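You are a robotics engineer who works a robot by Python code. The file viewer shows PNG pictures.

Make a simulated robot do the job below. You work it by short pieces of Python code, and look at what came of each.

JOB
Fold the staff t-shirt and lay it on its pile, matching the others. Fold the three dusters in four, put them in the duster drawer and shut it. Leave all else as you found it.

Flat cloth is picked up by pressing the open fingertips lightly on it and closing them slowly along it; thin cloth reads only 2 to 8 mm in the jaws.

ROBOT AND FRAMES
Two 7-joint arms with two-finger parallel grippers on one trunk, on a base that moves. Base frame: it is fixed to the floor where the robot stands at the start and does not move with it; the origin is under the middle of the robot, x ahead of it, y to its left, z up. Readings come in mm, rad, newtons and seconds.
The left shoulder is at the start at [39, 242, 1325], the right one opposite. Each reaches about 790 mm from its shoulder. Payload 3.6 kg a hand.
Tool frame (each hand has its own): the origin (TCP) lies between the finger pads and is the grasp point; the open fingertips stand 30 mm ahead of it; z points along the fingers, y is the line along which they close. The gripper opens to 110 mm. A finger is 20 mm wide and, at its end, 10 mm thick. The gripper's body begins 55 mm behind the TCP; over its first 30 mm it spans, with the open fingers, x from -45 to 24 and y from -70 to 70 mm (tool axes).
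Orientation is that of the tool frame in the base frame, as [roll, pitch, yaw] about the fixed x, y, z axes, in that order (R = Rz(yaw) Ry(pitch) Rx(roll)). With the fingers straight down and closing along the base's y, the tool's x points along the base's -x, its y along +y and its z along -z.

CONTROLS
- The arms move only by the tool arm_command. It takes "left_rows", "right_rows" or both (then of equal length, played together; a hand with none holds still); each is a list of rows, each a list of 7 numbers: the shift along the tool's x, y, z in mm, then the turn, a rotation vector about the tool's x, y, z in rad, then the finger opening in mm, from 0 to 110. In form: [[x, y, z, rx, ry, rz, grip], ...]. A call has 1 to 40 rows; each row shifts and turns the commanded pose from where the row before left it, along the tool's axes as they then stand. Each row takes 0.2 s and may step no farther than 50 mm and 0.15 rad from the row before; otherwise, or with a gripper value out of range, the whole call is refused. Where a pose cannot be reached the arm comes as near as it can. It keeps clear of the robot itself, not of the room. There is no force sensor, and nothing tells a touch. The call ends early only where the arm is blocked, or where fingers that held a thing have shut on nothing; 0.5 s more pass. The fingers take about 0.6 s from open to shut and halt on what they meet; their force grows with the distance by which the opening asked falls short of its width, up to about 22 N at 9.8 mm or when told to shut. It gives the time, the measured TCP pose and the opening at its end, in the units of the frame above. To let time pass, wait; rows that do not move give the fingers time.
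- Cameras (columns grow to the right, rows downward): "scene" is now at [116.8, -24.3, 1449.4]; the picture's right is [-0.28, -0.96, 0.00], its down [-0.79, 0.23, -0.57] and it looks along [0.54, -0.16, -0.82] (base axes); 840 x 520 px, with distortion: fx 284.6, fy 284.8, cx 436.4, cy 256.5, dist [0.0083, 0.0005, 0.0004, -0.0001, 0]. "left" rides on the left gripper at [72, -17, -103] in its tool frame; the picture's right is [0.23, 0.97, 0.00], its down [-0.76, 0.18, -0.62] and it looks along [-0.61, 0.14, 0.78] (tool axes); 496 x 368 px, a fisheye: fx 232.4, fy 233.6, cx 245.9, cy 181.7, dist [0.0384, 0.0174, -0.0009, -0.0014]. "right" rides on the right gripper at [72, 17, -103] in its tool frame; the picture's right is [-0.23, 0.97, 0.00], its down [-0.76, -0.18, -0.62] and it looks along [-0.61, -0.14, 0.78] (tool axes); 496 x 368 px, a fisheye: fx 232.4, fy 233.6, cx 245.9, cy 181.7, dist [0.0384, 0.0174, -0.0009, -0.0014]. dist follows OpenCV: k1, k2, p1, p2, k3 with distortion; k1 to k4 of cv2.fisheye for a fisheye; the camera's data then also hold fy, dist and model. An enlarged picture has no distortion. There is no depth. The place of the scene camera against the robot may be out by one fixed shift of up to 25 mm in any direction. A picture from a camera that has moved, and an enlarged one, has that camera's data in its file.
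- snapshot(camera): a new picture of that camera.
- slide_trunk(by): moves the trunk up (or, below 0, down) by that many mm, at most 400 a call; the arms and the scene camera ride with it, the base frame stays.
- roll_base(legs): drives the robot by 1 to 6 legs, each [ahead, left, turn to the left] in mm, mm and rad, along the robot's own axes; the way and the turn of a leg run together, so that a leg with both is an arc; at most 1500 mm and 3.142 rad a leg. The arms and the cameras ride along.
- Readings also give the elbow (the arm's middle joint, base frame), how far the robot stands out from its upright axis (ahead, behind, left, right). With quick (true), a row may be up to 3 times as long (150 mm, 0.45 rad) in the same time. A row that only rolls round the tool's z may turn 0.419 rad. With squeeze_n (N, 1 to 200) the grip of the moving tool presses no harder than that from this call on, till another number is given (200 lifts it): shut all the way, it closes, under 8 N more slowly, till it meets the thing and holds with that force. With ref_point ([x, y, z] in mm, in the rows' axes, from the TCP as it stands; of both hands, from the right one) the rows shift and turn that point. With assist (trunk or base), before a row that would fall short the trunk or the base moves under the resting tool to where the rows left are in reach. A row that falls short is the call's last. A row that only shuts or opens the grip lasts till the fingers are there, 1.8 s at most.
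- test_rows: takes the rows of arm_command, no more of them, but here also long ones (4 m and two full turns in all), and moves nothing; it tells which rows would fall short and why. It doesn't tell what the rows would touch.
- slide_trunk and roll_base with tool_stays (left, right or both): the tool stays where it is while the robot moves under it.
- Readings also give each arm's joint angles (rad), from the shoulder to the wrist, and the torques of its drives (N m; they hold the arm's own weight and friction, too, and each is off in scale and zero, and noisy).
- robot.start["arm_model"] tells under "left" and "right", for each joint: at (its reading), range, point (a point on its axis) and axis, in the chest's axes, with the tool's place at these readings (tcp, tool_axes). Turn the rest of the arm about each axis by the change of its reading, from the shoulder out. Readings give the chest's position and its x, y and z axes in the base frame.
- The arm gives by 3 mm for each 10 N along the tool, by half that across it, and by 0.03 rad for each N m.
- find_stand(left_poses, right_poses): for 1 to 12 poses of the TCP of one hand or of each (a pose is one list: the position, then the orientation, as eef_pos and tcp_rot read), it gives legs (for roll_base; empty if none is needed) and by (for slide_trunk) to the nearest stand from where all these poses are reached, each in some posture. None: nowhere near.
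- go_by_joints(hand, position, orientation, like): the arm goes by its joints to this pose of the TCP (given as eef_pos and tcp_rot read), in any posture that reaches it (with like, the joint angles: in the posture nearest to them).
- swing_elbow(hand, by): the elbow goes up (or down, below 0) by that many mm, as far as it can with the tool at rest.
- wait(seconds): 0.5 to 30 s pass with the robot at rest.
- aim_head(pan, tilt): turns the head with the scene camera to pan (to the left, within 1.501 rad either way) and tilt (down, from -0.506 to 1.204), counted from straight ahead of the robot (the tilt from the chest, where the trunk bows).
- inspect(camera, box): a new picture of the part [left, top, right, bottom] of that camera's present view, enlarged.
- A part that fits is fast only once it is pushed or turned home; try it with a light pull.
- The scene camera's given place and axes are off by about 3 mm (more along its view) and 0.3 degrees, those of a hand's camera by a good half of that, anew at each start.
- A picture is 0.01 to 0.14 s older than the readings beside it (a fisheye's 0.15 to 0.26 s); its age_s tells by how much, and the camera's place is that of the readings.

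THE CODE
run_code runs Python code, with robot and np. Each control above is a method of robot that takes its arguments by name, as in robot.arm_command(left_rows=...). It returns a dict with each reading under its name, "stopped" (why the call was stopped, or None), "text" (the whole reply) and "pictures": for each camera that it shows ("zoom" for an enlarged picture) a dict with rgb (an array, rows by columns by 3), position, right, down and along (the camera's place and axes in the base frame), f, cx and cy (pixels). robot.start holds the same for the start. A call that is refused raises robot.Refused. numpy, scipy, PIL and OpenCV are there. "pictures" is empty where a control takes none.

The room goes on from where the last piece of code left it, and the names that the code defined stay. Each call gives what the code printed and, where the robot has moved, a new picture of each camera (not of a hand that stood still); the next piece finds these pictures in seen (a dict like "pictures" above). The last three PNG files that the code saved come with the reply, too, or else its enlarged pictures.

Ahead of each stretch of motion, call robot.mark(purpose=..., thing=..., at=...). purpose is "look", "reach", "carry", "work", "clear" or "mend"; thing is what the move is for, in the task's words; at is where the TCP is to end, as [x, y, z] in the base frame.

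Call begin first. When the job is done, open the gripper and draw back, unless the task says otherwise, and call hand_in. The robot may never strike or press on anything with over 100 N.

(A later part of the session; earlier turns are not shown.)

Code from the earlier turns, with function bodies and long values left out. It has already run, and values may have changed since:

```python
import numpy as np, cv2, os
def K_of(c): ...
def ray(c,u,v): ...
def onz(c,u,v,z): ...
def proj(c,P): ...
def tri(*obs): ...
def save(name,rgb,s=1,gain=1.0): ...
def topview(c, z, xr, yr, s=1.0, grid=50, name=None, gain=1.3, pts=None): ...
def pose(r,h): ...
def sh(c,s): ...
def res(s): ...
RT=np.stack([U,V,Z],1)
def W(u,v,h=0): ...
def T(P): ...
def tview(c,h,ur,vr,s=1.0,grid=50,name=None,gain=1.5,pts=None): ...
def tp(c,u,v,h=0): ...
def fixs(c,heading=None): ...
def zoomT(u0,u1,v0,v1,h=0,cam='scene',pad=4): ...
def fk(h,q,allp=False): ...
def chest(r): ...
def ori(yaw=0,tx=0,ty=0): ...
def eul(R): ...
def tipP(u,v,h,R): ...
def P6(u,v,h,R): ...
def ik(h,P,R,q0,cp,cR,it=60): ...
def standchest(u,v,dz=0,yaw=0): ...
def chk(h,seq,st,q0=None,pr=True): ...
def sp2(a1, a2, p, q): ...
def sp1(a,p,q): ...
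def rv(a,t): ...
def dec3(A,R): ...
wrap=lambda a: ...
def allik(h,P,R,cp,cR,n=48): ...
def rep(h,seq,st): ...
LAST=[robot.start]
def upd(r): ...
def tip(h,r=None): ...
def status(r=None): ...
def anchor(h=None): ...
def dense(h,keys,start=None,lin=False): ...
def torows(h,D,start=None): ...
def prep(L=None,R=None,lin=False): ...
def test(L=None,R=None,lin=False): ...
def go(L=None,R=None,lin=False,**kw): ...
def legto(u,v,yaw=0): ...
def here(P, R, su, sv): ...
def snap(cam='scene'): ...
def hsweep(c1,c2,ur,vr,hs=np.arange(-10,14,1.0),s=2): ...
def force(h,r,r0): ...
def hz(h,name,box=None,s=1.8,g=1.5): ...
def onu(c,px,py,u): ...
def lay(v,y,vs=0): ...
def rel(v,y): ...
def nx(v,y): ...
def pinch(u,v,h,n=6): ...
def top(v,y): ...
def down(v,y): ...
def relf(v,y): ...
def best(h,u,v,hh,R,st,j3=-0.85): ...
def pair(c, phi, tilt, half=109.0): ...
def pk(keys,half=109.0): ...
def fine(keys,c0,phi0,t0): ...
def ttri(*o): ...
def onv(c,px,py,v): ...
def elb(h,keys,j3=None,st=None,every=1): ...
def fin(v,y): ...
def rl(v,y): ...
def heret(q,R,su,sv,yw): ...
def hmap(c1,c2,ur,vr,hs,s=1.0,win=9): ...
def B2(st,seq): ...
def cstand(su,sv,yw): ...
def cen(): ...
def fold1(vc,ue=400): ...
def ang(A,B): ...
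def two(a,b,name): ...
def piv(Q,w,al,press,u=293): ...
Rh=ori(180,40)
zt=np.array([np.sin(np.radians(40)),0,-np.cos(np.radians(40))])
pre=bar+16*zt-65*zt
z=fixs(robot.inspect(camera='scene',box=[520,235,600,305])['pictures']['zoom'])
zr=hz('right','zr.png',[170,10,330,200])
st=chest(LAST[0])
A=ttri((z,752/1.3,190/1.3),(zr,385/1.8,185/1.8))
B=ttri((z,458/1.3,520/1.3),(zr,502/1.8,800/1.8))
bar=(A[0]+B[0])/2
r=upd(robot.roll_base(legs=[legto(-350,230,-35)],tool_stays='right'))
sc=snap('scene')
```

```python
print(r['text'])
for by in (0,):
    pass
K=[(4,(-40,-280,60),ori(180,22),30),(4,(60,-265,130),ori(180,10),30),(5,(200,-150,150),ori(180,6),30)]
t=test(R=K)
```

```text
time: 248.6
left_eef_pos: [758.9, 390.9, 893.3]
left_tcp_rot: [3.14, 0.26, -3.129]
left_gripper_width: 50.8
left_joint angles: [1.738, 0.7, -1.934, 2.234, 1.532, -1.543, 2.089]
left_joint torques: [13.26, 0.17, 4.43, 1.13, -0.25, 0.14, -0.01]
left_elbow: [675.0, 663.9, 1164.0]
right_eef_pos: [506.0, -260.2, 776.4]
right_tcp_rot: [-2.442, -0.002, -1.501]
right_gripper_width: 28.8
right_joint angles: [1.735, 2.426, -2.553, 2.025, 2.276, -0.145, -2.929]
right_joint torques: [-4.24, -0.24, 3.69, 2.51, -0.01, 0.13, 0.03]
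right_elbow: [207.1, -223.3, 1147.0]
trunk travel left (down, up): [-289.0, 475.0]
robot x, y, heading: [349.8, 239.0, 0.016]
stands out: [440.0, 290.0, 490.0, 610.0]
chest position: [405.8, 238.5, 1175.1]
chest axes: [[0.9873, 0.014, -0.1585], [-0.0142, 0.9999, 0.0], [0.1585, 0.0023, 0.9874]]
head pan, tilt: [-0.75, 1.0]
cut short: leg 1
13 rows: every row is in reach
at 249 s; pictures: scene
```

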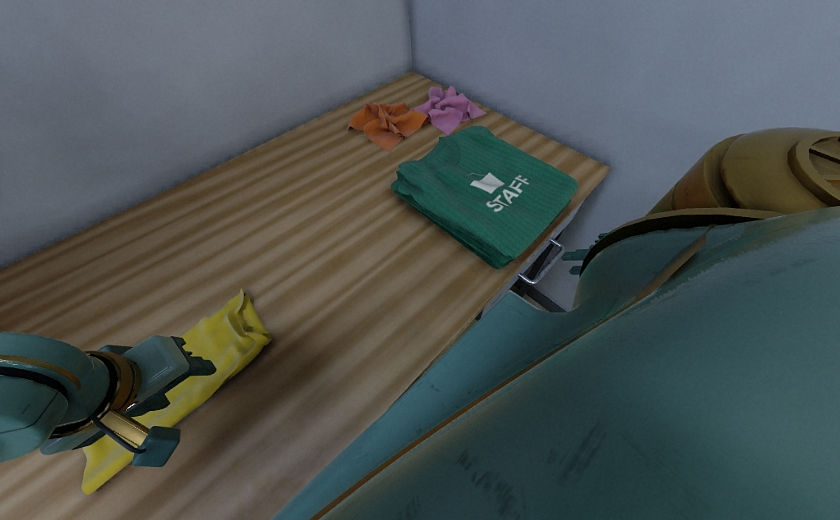

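```python
r=upd(robot.roll_base(legs=[legto(-350,230,-35)]));anchor();status(r)
st=chest(LAST[0])
bar=np.array([-28,-254,-93.])
for q,R in [((-130,-254,0),Rh),(tuple(bar+16*zt),Rh),(tuple(bar+[-120,0,-16]),ori(180,25)),(tuple(bar+[-240,0,-16]),ori(180,10))]:
    s,D=allik('right',tipP(*q,R),R,*st,n=24)
    print(np.round(q),D)
    for x in s:
        if x[1]>0.3 and x[0][2]<0.5 and x[0][1]<1.5: print('   ',x[0].round(2),round(x[1],2),T(x[2]).round())
```

```text
t 250.8 stopped None base [-348.  230.] -34.7 out [440.0, 290.0, 490.0, 610.0] chest [253.0, 175.6, 1175.3]
  left tip [ 77.8 109.9  63. ] z [ 0.21 -0.15 -0.97] yaw 55 w 50.8 q [ 1.74  0.7  -1.93  2.23  1.53 -1.54  2.09] el [164. 385. 362.]
  right tip [-498.2 -276.7  -48.6] z [ 0.55 -0.34 -0.77] yaw 148 w 28.8 q [ 1.74  2.43 -2.55  2.02  2.28 -0.15 -2.93] el [-735.  -61.  345.]
[-130 -254    0] 351.04135051605806
    [ 0.1   0.07  0.34  2.09  1.24 -1.92 -1.71] 0.47 [-436.  -43.   59.]
    [ 1.46  1.28 -2.01  2.09  0.66 -0.49 -0.64] 0.55 [-506. -313.  328.]
    [ 0.68  1.28 -1.12  2.09  0.93 -0.66 -0.99] 1.29 [-537. -291.  277.]
    [ 0.68  1.28 -1.12  2.09 -2.55  0.66  1.81] 0.31 [-537. -291.  277.]
    [ 0.23  1.13 -0.55  2.09  1.08 -0.86 -1.2 ] 1.38 [-555. -259.  225.]
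    [ 0.23  1.13 -0.55  2.09 -2.51  0.86  1.49] 0.35 [-555. -259.  225.]
    [ 0.07  0.93 -0.26  2.09  1.17 -1.07 -1.34] 1.22 [-559. -219.  175.]
    [ 0.07  0.93 -0.26  2.09 -2.55  1.07  1.22] 0.31 [-559. -219.  175.]
    [ 0.01  0.71 -0.08  2.09  1.22 -1.29 -1.45] 1.11 [-547. -175.  131.]
    [ 0.01  0.49  0.07  2.09  1.24 -1.51 -1.54] 0.89 [-522. -128.   95.]
    [ 0.04  0.28  0.2   2.09  1.25 -1.72 -1.62] 0.68 [-484.  -83.   70.]
[ -18. -254. -105.] 473.6018566581553
    [ 0.3  -0.05  0.2   1.53  0.85 -1.41 -2.06] 0.35 [-361.  -47.   66.]
    [ 1.34  0.77 -2.06  1.53  0.35 -0.32 -0.27] 0.51 [-361. -300.  265.]
    [ 1.1   0.82 -1.69  1.53  0.71 -0.42 -0.79] 0.88 [-393. -291.  230.]
    [ 0.85  0.81 -1.31  1.53  0.89 -0.55 -1.11] 1.21 [-417. -271.  193.]
    [ 0.85  0.81 -1.31  1.53 -2.53  0.56  1.75] 0.33 [-417. -271.  193.]
    [ 0.63  0.73 -0.96  1.53  0.97 -0.71 -1.33] 1.14 [-433. -242.  157.]
    [ 0.63  0.73 -0.96  1.53 -2.53  0.71  1.44] 0.33 [-433. -242.  157.]
    [ 0.46  0.61 -0.66  1.53  1.   -0.87 -1.5 ] 1.02 [-438. -206.  124.]
    [ 0.36  0.46 -0.41  1.53  1.   -1.02 -1.64] 0.87 [-433. -166.   97.]
    [ 0.3   0.3  -0.2   1.53  0.97 -1.16 -1.78] 0.7 [-417. -124.   78.]
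    [ 0.29  0.13  0.    1.53  0.92 -1.29 -1.91] 0.53 [-393.  -84.   67.]
[-148. -254. -109.] 413.86309147063264
    [ 0.11  0.02  0.28  1.82  0.93 -1.81 -1.86] 0.42 [-424.  -33.   58.]
    [ 1.48  0.99 -2.25  1.82  0.73 -0.49 -0.56] 0.31 [-423. -319.  306.]
    [ 1.12  1.08 -1.78  1.82  0.93 -0.65 -0.87] 0.79 [-464. -306.  267.]
    [ 1.12  1.08 -1.78  1.82 -2.55  0.65  1.94] 0.31 [-464. -306.  267.]
    [ 0.7   1.07 -1.23  1.82  1.03 -0.83 -1.07] 1.33 [-495. -282.  226.]
    [ 0.7   1.07 -1.23  1.82 -2.55  0.83  1.64] 0.32 [-495. -282.  226.]
    [ 0.38  0.96 -0.79  1.82  1.08 -1.02 -1.22] 1.36 [-515. -249.  184.]
    [ 0.2   0.8  -0.48  1.82  1.1  -1.2  -1.35] 1.2 [-521. -208.  145.]
    [ 0.1   0.61 -0.25  1.82  1.09 -1.38 -1.47] 1.02 [-515. -163.  110.]
    [ 0.07  0.42 -0.06  1.82  1.06 -1.54 -1.59] 0.82 [-496. -117.   83.]
    [ 0.07  0.22  0.11  1.82  1.01 -1.69 -1.71] 0.62 [-465.  -72.   65.]
[-268. -254. -109.] 376.7462653912236
    [-0.03  0.07  0.38  1.99  1.03 -2.14 -1.73] 0.47 [-472.  -22.   60.]
    [ 1.15  1.28 -1.87  1.99  1.1  -0.86 -0.94] 0.69 [-517. -304.  299.]
    [ 1.15  1.28 -1.87  1.99 -2.49  0.86  1.75] 0.37 [-517. -304.  299.]
    [ 0.44  1.25 -1.04  1.99  1.17 -1.07 -1.08] 1.31 [-553. -277.  258.]
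    [ 0.44  1.25 -1.04  1.99 -2.55  1.07  1.49] 0.31 [-553. -277.  258.]
    [ 0.05  1.1  -0.52  1.99  1.2  -1.28 -1.18] 1.2 [-575. -240.  214.]
    [-0.09  0.9  -0.24  1.99  1.21 -1.48 -1.28] 1.06 [-583. -197.  171.]
    [-0.14  0.69 -0.06  1.99  1.2  -1.68 -1.37] 1.01 [-575. -151.  132.]
    [-0.13  0.48  0.1   1.99  1.17 -1.86 -1.47] 0.88 [-553. -104.   99.]
    [-0.1   0.27  0.24  1.99  1.11 -2.02 -1.59] 0.68 [-518.  -60.   74.]
at 251 s; pictures: scene, right, left
```

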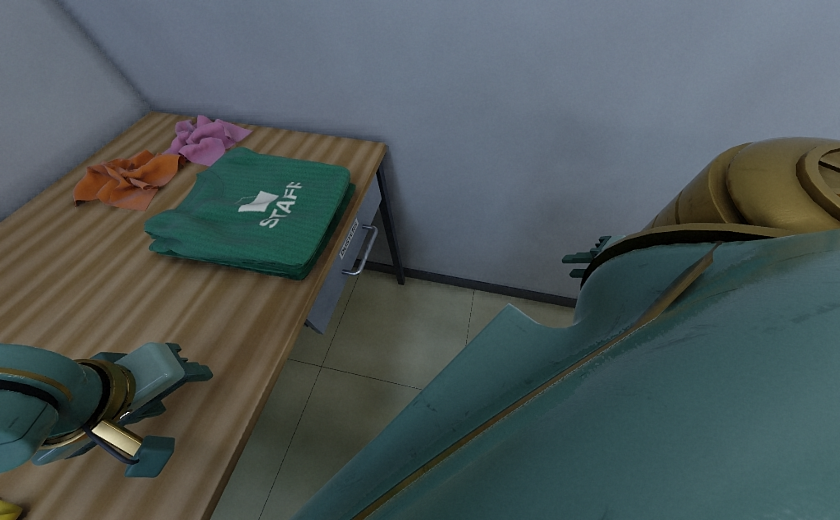

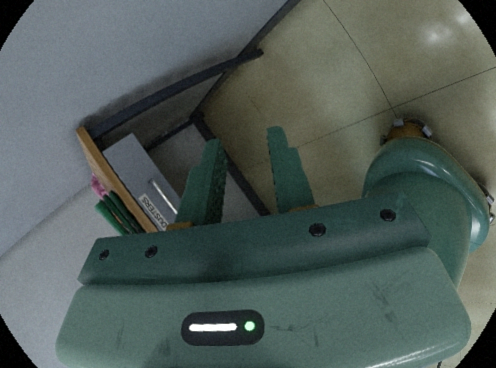

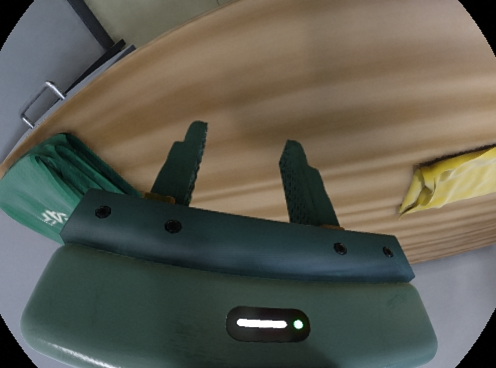

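```python
q0=np.array(LAST[0]['right_joint angles']); q1=np.array([0.68,1.28,-1.12,2.09,0.93,-0.66,-0.99]); cp,cR=chest(LAST[0])
for a in np.linspace(0,1,7):
    p,Rt,pts,axs=fk('right',q0+(q1-q0)*a,True); print(T(cp+cR@(p+30*Rt[:,2])).round(),T(cp+cR@pts[3]).round())
p6=P6(-130,-254,0,Rh); print(p6)
```

```text
[-498. -276.  -48.] [-735.  -62.  345.]
[-474. -319.  -16.] [-720. -124.  381.]
[-424. -341.   -1.] [-689. -183.  398.]
[-358. -342.   -0.] [-649. -233.  394.]
[-282. -324.   -7.] [-606. -269.  369.]
[-205. -291.  -11.] [-568. -289.  329.]
[-133. -255.   -3.] [-538. -290.  277.]
[438.33795479590697, -263.5653761939915, 824.9813332935694, -2.443460952792061, 0.0, -1.5027284859671177]
at 251 s; pictures: none, as the robot has not moved
```

```python
r=upd(robot.go_by_joints(hand='right',position=p6[:3],orientation=p6[3:],like=[float(x) for x in q1]));anchor();status(r)
rr=snap('right'); zr3=hz('right','zr.png',[130,10,330,200])
z3=fixs(robot.inspect(camera='scene',box=[320,210,400,285])['pictures']['zoom']); save('z.png',z3['rgb'],1.3,1.6)
```

```text
t 253.4 stopped None base [-348.  230.] -34.7 out [480.0, 290.0, 490.0, 600.0] chest [253.5, 175.5, 1175.4]
  left tip [ 78.3 109.9  62.6] z [ 0.21 -0.15 -0.97] yaw 55 w 50.8 q [ 1.74  0.7  -1.93  2.23  1.53 -1.54  2.09] el [164. 385. 362.]
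  right tip [-129.8 -253.3   -0.6] z [ 0.64  0.   -0.77] yaw 180 w 28.8 q [ 0.68  1.28 -1.11  2.1   0.93 -0.66 -0.99] el [-537. -290.  277.]
at 253 s; pictures: scene, right, zr.png, z.png
```

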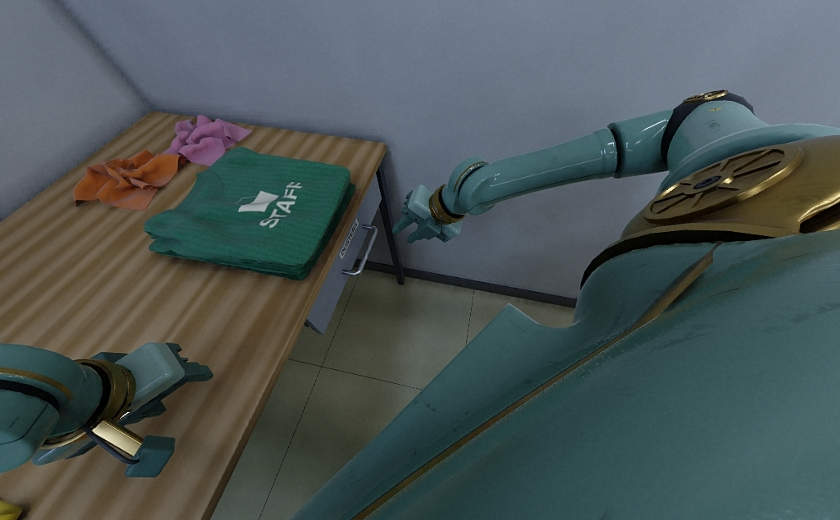

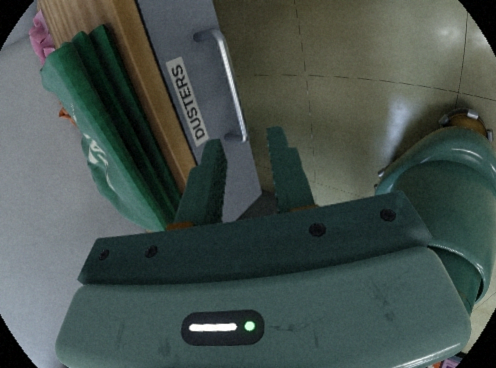

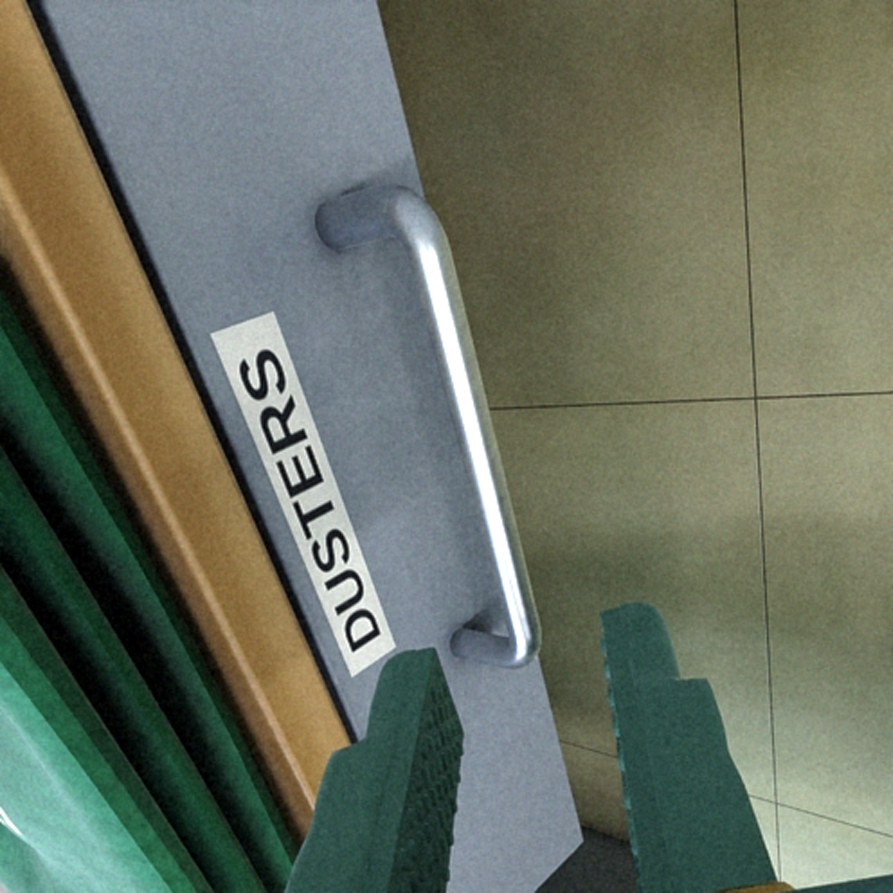

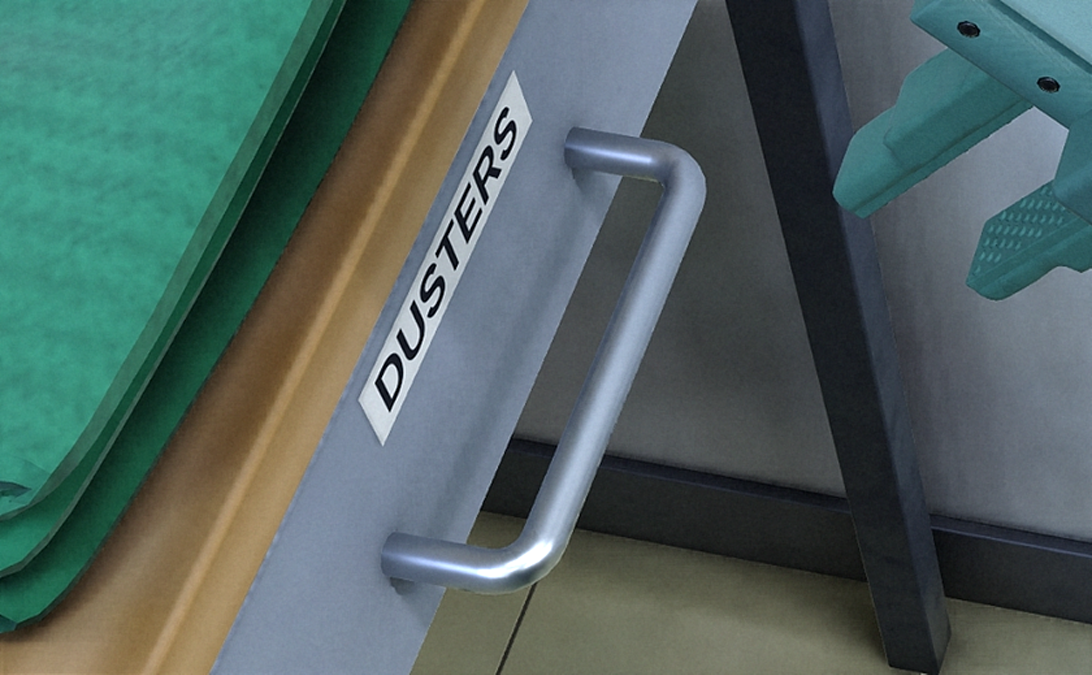

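```python
S=1.3;H=1.8
print(ttri((z3,684/S,168/S),(zr3,415/H,215/H)), ttri((z3,525/S,570/S),(zr3,524/H,655/H)))
print('label',ttri((z3,514/S,70/S),(zr3,211/H,333/H)),ttri((z3,534/S,121/S),(zr3,274/H,312/H)),ttri((z3,383/S,446/S),(zr3,396/H,651/H)),ttri((z3,358/S,400/S),(zr3,352/H,677/H)))
print('two hand views',ttri((zr,385/H,185/H),(zr3,415/H,215/H)),ttri((zr,57/H,376/H),(zr3,211/H,333/H)))
```

```text
(array([ -22., -320., -102.]), [1.0, 1.0]) (array([ -25., -182.,  -96.]), [0.2, 0.2])
label (array([  13., -307.,  -49.]), [0.9, 0.9]) (array([  13., -306.,  -70.]), [0.6, 0.6]) (array([  10., -194.,  -67.]), [0.1, 0.1]) (array([  11., -195.,  -46.]), [0.3, 0.3])
two hand views (array([ -50., -321.,  -76.]), [0.5, 0.5]) (array([  -0., -308.,  -40.]), [0.1, 0.1])
at 253 s; pictures: none, as the robot has not moved
```

```python
bar=np.array([-26,-251,-95.]); g=bar+15*zt
K=[(3,tuple(bar-22*zt),Rh,26),(3,tuple(g),Rh,26)]
t=test(R=K+[(8,tuple(g+[-240,0,0]),ori(180,20),0)])
r0=LAST[0]
r=go(R=K+[(1,None,None,0)])
print(force('right',r,r0))
zr=hz('right','zr.png',[150,30,350,230])
z=fixs(robot.inspect(camera='scene',box=[330,200,420,285])['pictures']['zoom']); save('z.png',z['rgb'],1.3,1.6)
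```

```text
!! step right_rows 53.18230785897668 0.04363323129985836
14 rows: every row is in reach
!! step right_rows 50.27608952929779 0.0006901245910188335
Traceback (most recent call last):
  File "code117", line 5, in <module>
    r=go(R=K+[(1,None,None,0)])
  File "code12", line 46, in go
    D,rows=prep(L,R,lin);r=upd(robot.arm_command(**rows,**kw))
                               ~~~~~~~~~~~~~~~~~^^^^^^^^^^^^^
Refused: row 1 steps farther than a row can; nothing moved
at 253 s; pictures: scene
```

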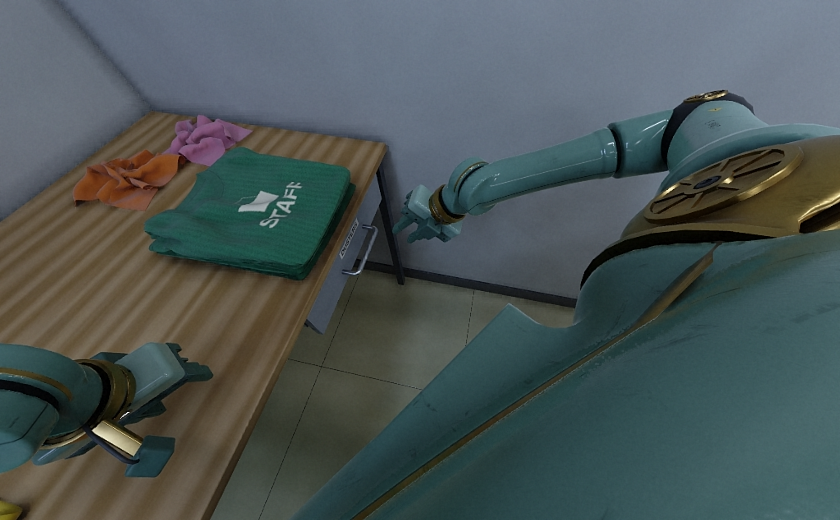

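```python
K=[(4,tuple(bar-22*zt),Rh,26),(3,tuple(g),Rh,26)]
r=go(R=K+[(1,None,None,0)])
print(force('right',r,r0))
zr=hz('right','zr.png',[150,30,350,230])
z=fixs(robot.inspect(camera='scene',box=[330,200,420,285])['pictures']['zoom']); save('z.png',z['rgb'],1.3,1.6)
```

```text
t 255.7 stopped None base [-348.  230.] -34.7 out [570.0, 290.0, 490.0, 520.0] chest [253.5, 175.2, 1175.3]
  left tip [ 78.2 109.6  62.6] z [ 0.21 -0.15 -0.97] yaw 55 w 50.8 q [ 1.74  0.7  -1.93  2.23  1.53 -1.54  2.09] el [164. 385. 362.]
  right tip [ -18.6 -252.4 -108.4] z [ 0.64 -0.   -0.77] yaw -180 w 11.8 q [ 0.77  0.79 -1.2   1.53  0.91 -0.61 -1.18] el [-423. -262.  181.]
  err right [-2.1 -1.3 -1.8] tq [10.5, 4.41, 6.88, 6.97, -0.14, 1.56, 0.14]
[-14.1  -3.2   1.4]
at 256 s; pictures: scene, right, zr.png, z.png
```

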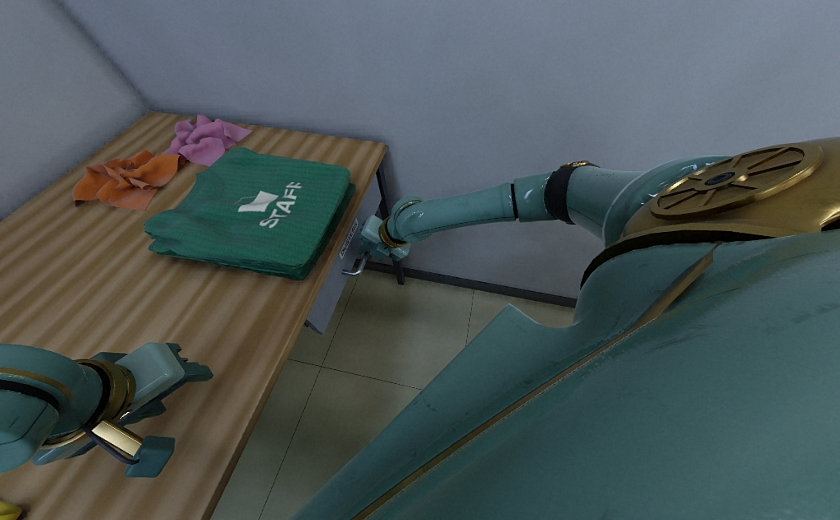

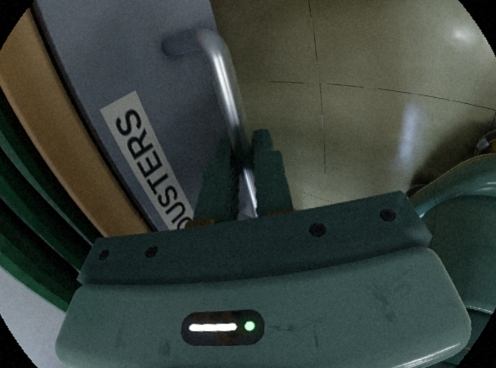

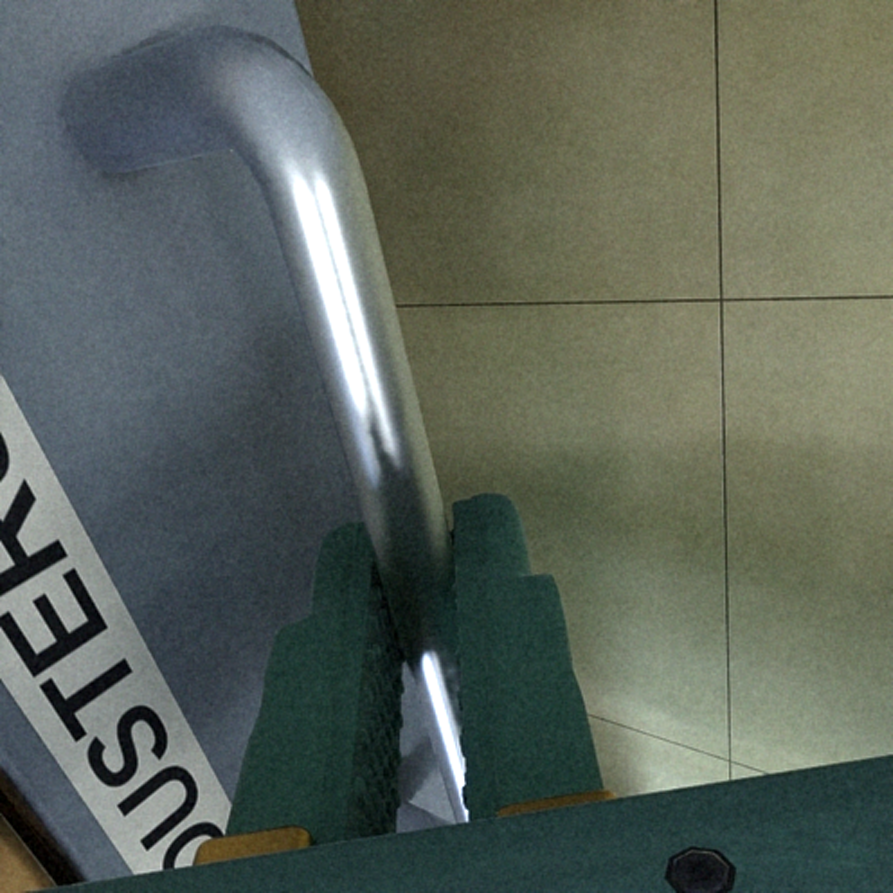

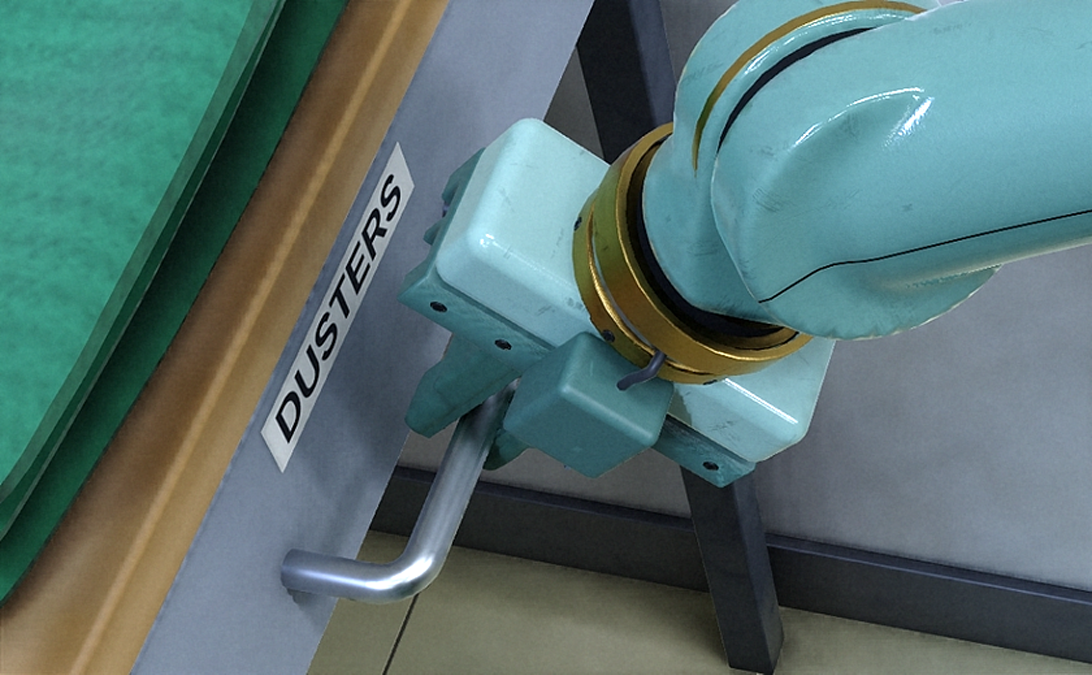

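```python
anchor('right'); g=tip('right')+[-1,0,-1]
K=[(2,tuple(g+[-12,0,0]),None,0),(6,tuple(g+[-185,0,0]),None,0),(2,tuple(g+[-200,0,0]),None,0)]
t=test(R=K)
if 'every row' in t['text']:
    robot.mark(purpose='work',thing='duster drawer',at=[float(x) for x in tipP(*(g+[-200,0,0]),Rh)])
    r=go(R=K); print(force('right',r,r0))
    z=fixs(robot.inspect(camera='scene',box=[290,170,520,350])['pictures']['zoom']); save('z.png',z['rgb'],1.5,1.7)
```

```text
10 rows: every row is in reach
t 258.0 stopped None base [-348.  230.] -34.7 out [440.0, 290.0, 490.0, 600.0] chest [254.2, 175.9, 1175.5]
  left tip [ 78.6 110.1  62.1] z [ 0.21 -0.15 -0.97] yaw 55 w 50.8 q [ 1.74  0.7  -1.93  2.23  1.53 -1.54  2.09] el [164. 385. 362.]
  right tip [-212.1 -251.2 -106.3] z [ 0.65 -0.   -0.76] yaw -180 w 11.8 q [ 0.22  1.26 -0.97  1.9   0.45 -0.27 -0.95] el [-573. -263.  253.]
  err right [7.1 1.1 2.8] tq [1.65, 18.07, 1.79, 0.06, 0.12, -0.92, 0.05]
[18.   2.1 -5.8]
at 258 s; pictures: scene, right, z.png
```

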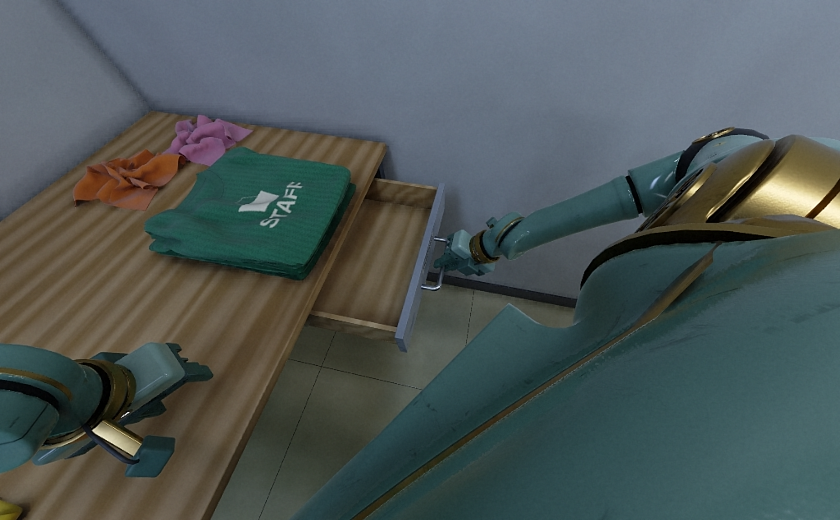

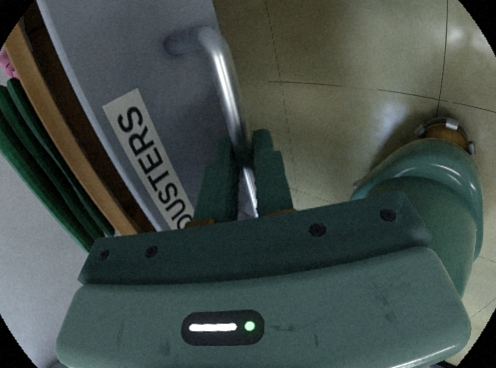

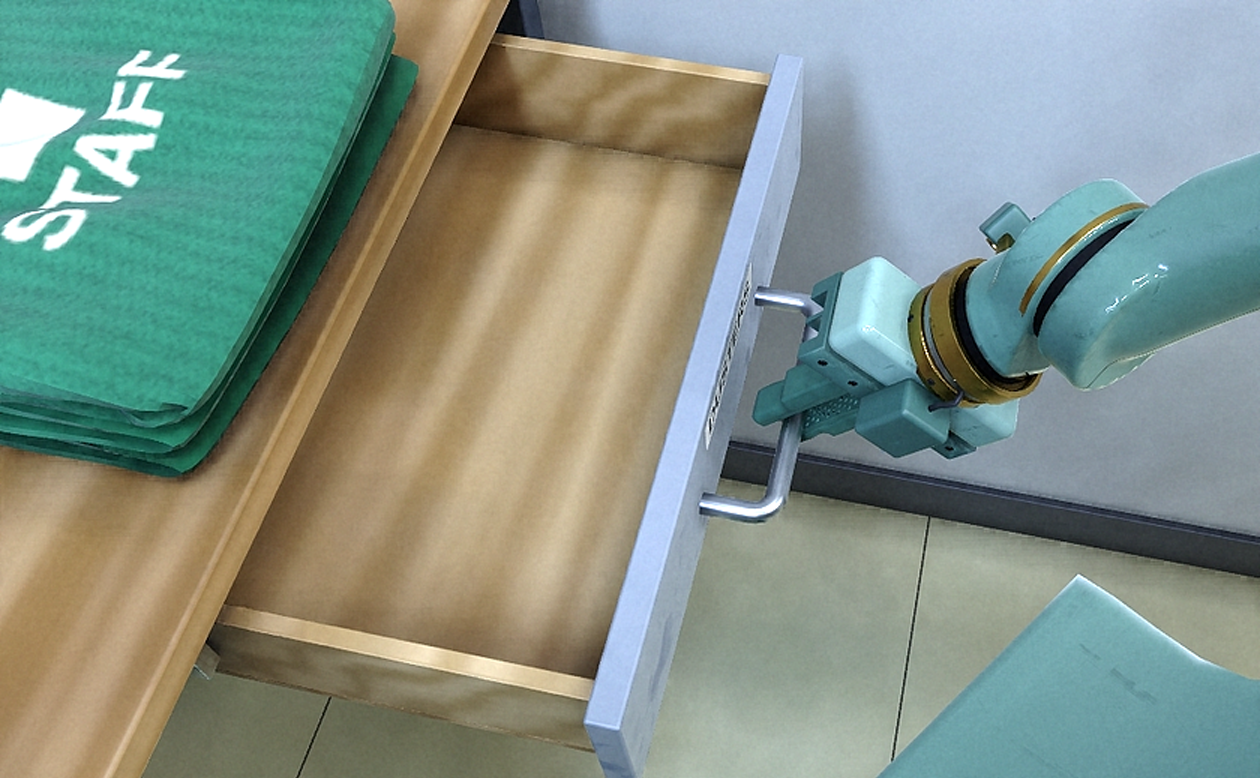

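```python
r=go(R=[(2,tuple(g+[-207,0,0]),None,0)],lin=True); print(force('right',r,r0))
```

```text
t 258.7 stopped None base [-348.  230.] -34.7 out [440.0, 290.0, 490.0, 600.0] chest [254.2, 175.6, 1175.5]
  left tip [ 78.7 109.9  62.1] z [ 0.21 -0.15 -0.97] yaw 55 w 50.8 q [ 1.74  0.7  -1.93  2.23  1.53 -1.54  2.09] el [164. 385. 362.]
  right tip [-219.1 -251.2 -106.3] z [ 0.65 -0.   -0.76] yaw -180 w 11.8 q [ 0.18  1.27 -0.94  1.9   0.42 -0.25 -0.93] el [-577. -262.  256.]
  err right [7.1 1.2 2.8] tq [0.88, 17.85, 0.9, 1.35, 0.24, -0.63, 0.04]
[20.9 -0.9 -9.2]
at 259 s; pictures: scene, right
```

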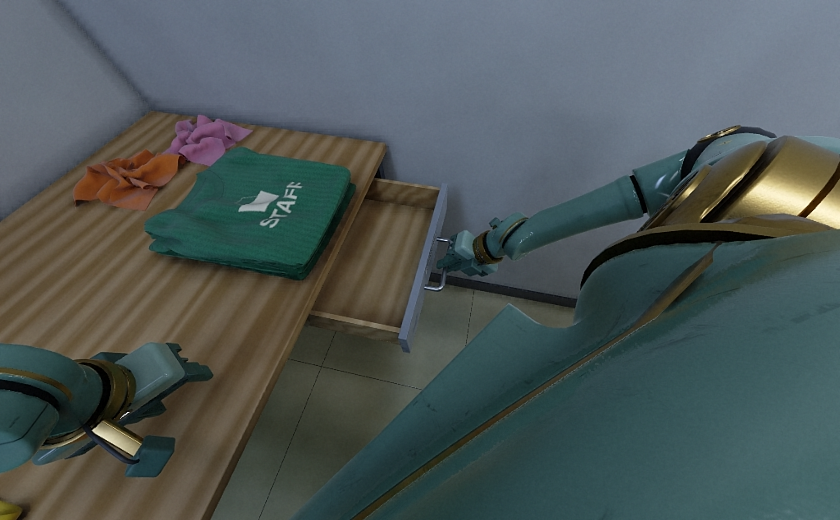

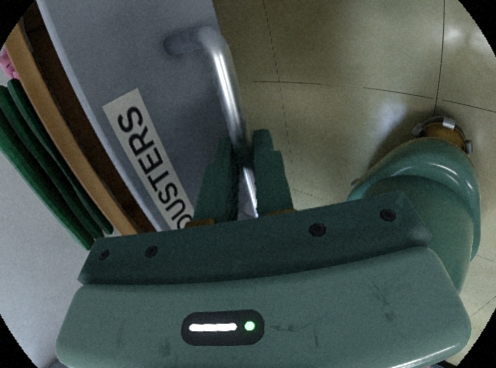

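```python
dz=fixs(robot.inspect(camera='scene',box=[290,170,520,350])['pictures']['zoom']); DRZ=dz
a=tip('right'); a[2]-=1
q,Rq=heret((330,215,135),ori(225,5),-200,260,15); print(q, np.degrees(np.arctan2(*(RT.T@Rq)[[1,0],1])))
K=[(1,tuple(a),None,0),(1,None,None,28),(2,tuple(a-50*zt),None,30),(5,(-235,-245,90),ori(178,15),36),(7,tuple(q),Rq,44)]
t=test(R=K); print(elb('right',K,every=3))
if 'every row' in t['text']:
    robot.mark(purpose='clear',thing='duster drawer handle',at=[float(x) for x in tipP(*q,Rq)])
    r=go(R=K)
    rr=snap('right'); save('r.png',rr['rgb'],1.8,1.5)
    tview(dz,-40,(-260,60),(-500,0),2,20,'t.png')
```

```text
[ -39.58091388 -203.56220676  135.        ] 175.3840921699542
16 rows: every row is in reach
[[-577. -260.  253.]
 [-588. -274.  312.]
 [-588. -280.  377.]
 [-559. -295.  340.]
 [-453. -313.  284.]
 [-306. -275.  247.]
 [-306. -275.  247.]]
t 262.9 stopped None base [-348.  230.] -34.7 out [560.0, 290.0, 490.0, 470.0] chest [253.9, 175.7, 1175.7]
  left tip [ 78.5 110.   62.3] z [ 0.21 -0.15 -0.97] yaw 55 w 50.8 q [ 1.74  0.7  -1.93  2.23  1.53 -1.54  2.09] el [164. 385. 362.]
  right tip [ -37.6 -203.3  137.3] z [ 0.06 -0.06 -1.  ] yaw 175 w 43.8 q [ 1.28  0.6  -1.03  1.82  2.1  -2.41 -0.14] el [-310. -285.  268.]
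  err right [1.9 0.1 2.3] tq [9.92, 2.16, 5.68, 2.99, -0.25, 0.06, 0.0]
at 263 s; pictures: scene, right, r.png, t.png
```

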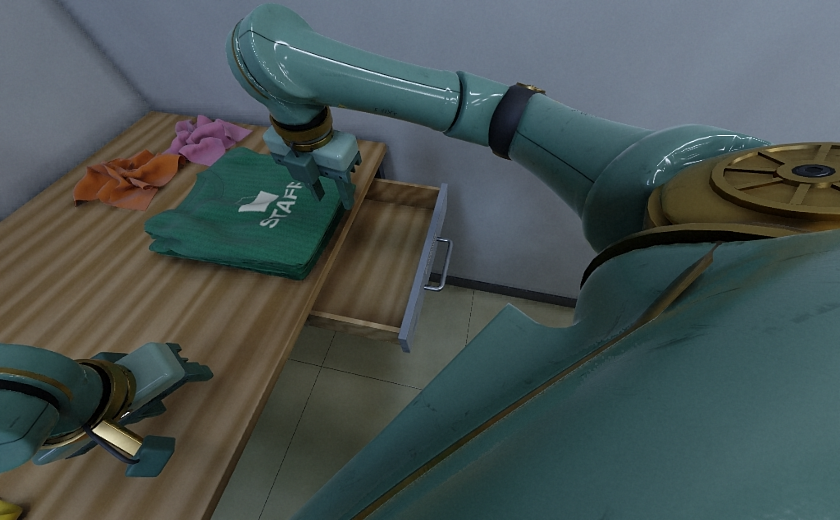

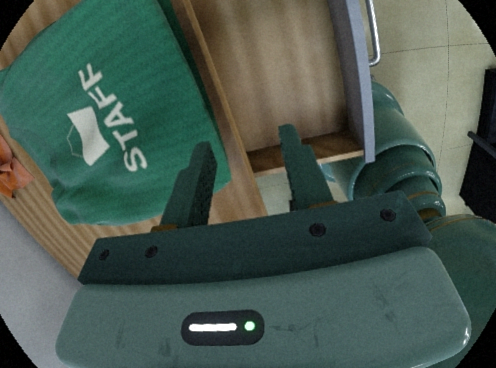

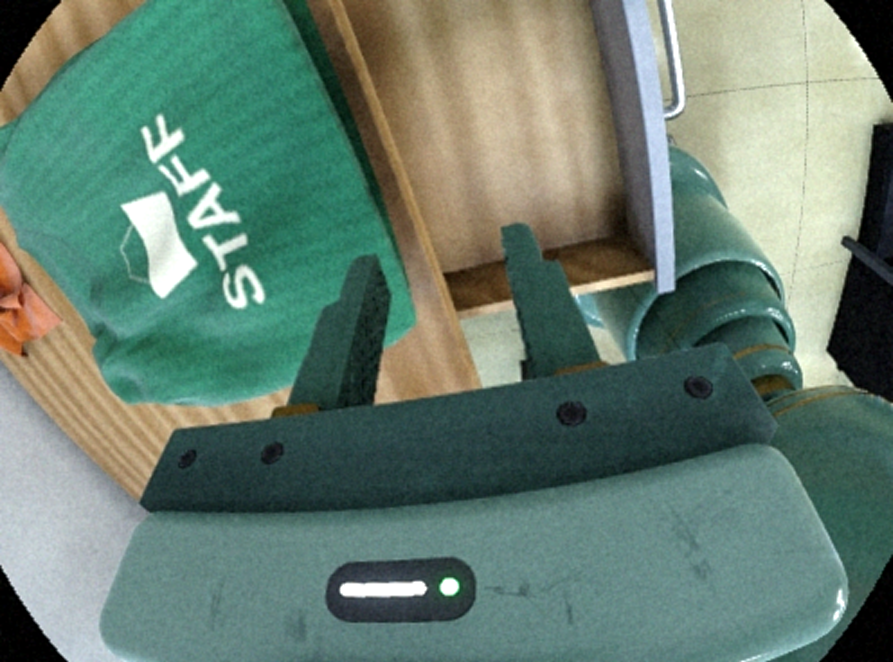

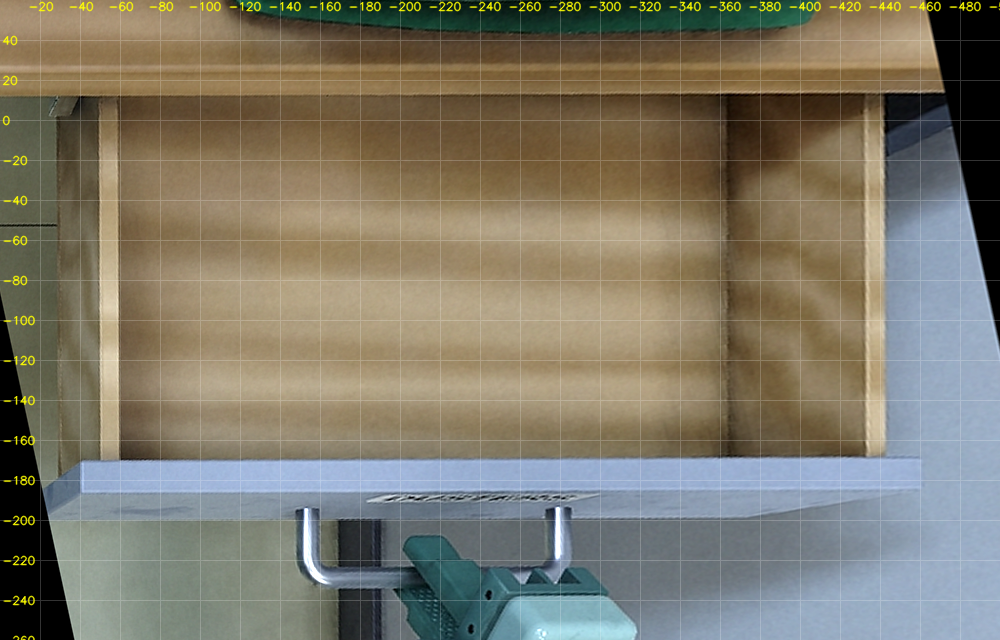

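```python
cam=T(dz['position']); print(cam)
print('front top inner-left',ttri((dz,584/1.5,722/1.5),(rr,657/1.8,293/1.8)),'outer',ttri((dz,624/1.5,729/1.5),(rr,675/1.8,290/1.8)))
print('left wall top at front: inner',ttri((dz,596/1.5,681/1.5),(rr,654/1.8,270/1.8)),'outer',ttri((dz,591/1.5,699/1.5),(rr,656/1.8,279/1.8)))
for h in (-45,-50,-55): print(h,tp(dz,768/1.5,84/1.5,h),tp(dz,596/1.5,681/1.5,h))
for h in (-115,-120,-125): print(h,'right foot',tp(dz,600/1.5,148/1.5,h),'left foot',tp(rr,625/1.8,235/1.8,h),tp(rr,445/1.8,272/1.8,h))
robot.mark(purpose='reach',thing='yellow duster',at=[float(x) for x in tipP(226,404,30,ori(90,20))])
r=upd(robot.roll_base(legs=[legto(-200,260,15)]));anchor();status(r)
r=upd(robot.aim_head(pan=0,tilt=0.98))
```

```text
[-273.59184136  100.41727961  488.6       ]
front top inner-left (array([-169.,  -42.,  -36.]), [4.9, 4.9]) outer (array([-186.,  -42.,  -34.]), [4.5, 4.5])
left wall top at front: inner (array([-169.,  -62.,  -41.]), [5.5, 5.5]) outer (array([-169.,  -54.,  -40.]), [5.8, 5.8])
-45 [-160.5 -438.5  -45. ] [-162.9  -60.6  -45. ]
-50 [-159.4 -443.5  -50. ] [-161.9  -62.1  -50. ]
-55 [-158.3 -448.6  -55. ] [-160.8  -63.6  -55. ]
-115 right foot [ -49.7 -428.3 -115. ] left foot [-168.5  -66.6 -115. ] [  23.2  -71.4 -115. ]
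-120 right foot [ -47.9 -432.7 -120. ] left foot [-169.7  -64.1 -120. ] [  24.4  -68.9 -120. ]
-125 right foot [ -46.  -437.1 -125. ] left foot [-171.   -61.5 -125. ] [  25.6  -66.4 -125. ]
t 265.8 stopped None base [-204.  256.] 14.7 out [560.0, 320.0, 490.0, 470.0] chest [406.4, 262.5, 1175.7]
  left tip [168.3 507.4  62.2] z [ 0.25  0.07 -0.97] yaw 105 w 50.8 q [ 1.74  0.7  -1.93  2.23  1.53 -1.54  2.09] el [ 14. 751. 362.]
  right tip [331.9 215.5 137.3] z [ 0.09  0.01 -1.  ] yaw -135 w 43.8 q [ 1.28  0.61 -1.02  1.82  2.1  -2.41 -0.14] el [216. -45. 268.]
at 267 s; pictures: scene, right, left
```

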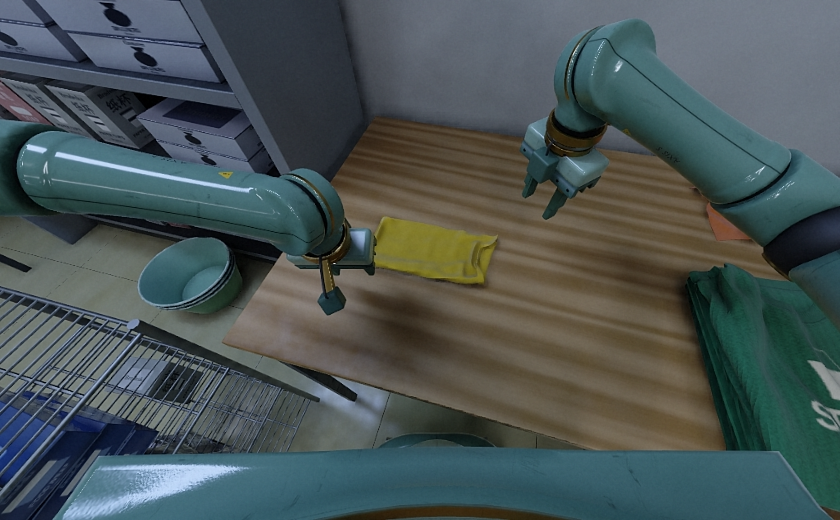

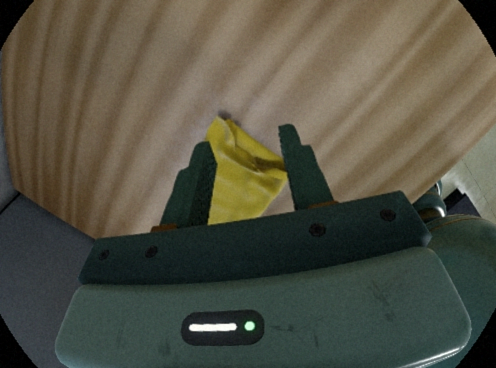

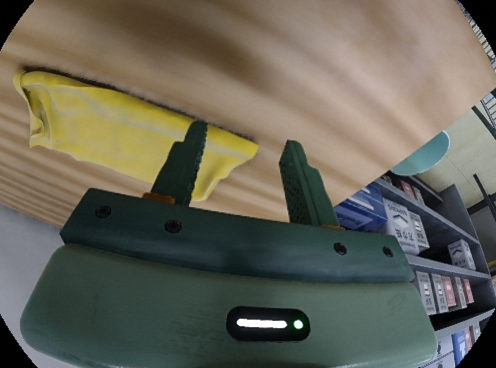

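```python
l=snap('left'); tview(l,3,(190,380),(240,570),2.6,20,'tl.png')
z=zoomT(190,380,240,570,h=0); tview(z,3,(190,380),(240,570),2.6,20,'ts.png'); two('tl.png','ts.png','a.png')
KL=[(5,(226,404,30),ori(90,20),56),(2,(227,404,-2),None,56),(6,(242,404,78),ori(90,45),0)]
KR=[(13,(335,330,150),ori(255,-5,5),50),(4,(315,404,75),ori(270,-15,3),50),(3,(298,404,8),None,50)]
t=test(L=KL,R=KR); print(elb('left',KL,every=3)); st=chest(LAST[0]); print(best('right',298,404,8,ori(270,-15,3),st,-1.1))
```

```text
20 rows: every row is in reach
[[ 44. 722. 369.]
 [ 81. 670. 343.]
 [ 79. 664. 309.]
 [ 67. 674. 289.]
 [ 70. 681. 316.]
 [ 70. 681. 316.]]
r D=567 m=0.36 q[ 1.2 -0.  -1.1  0.9  1.8 -2.  -1.4] el[195. 152. 234.] v-range [145. 178.]
at 267 s; pictures: scene, tl.png, ts.png, a.png
```

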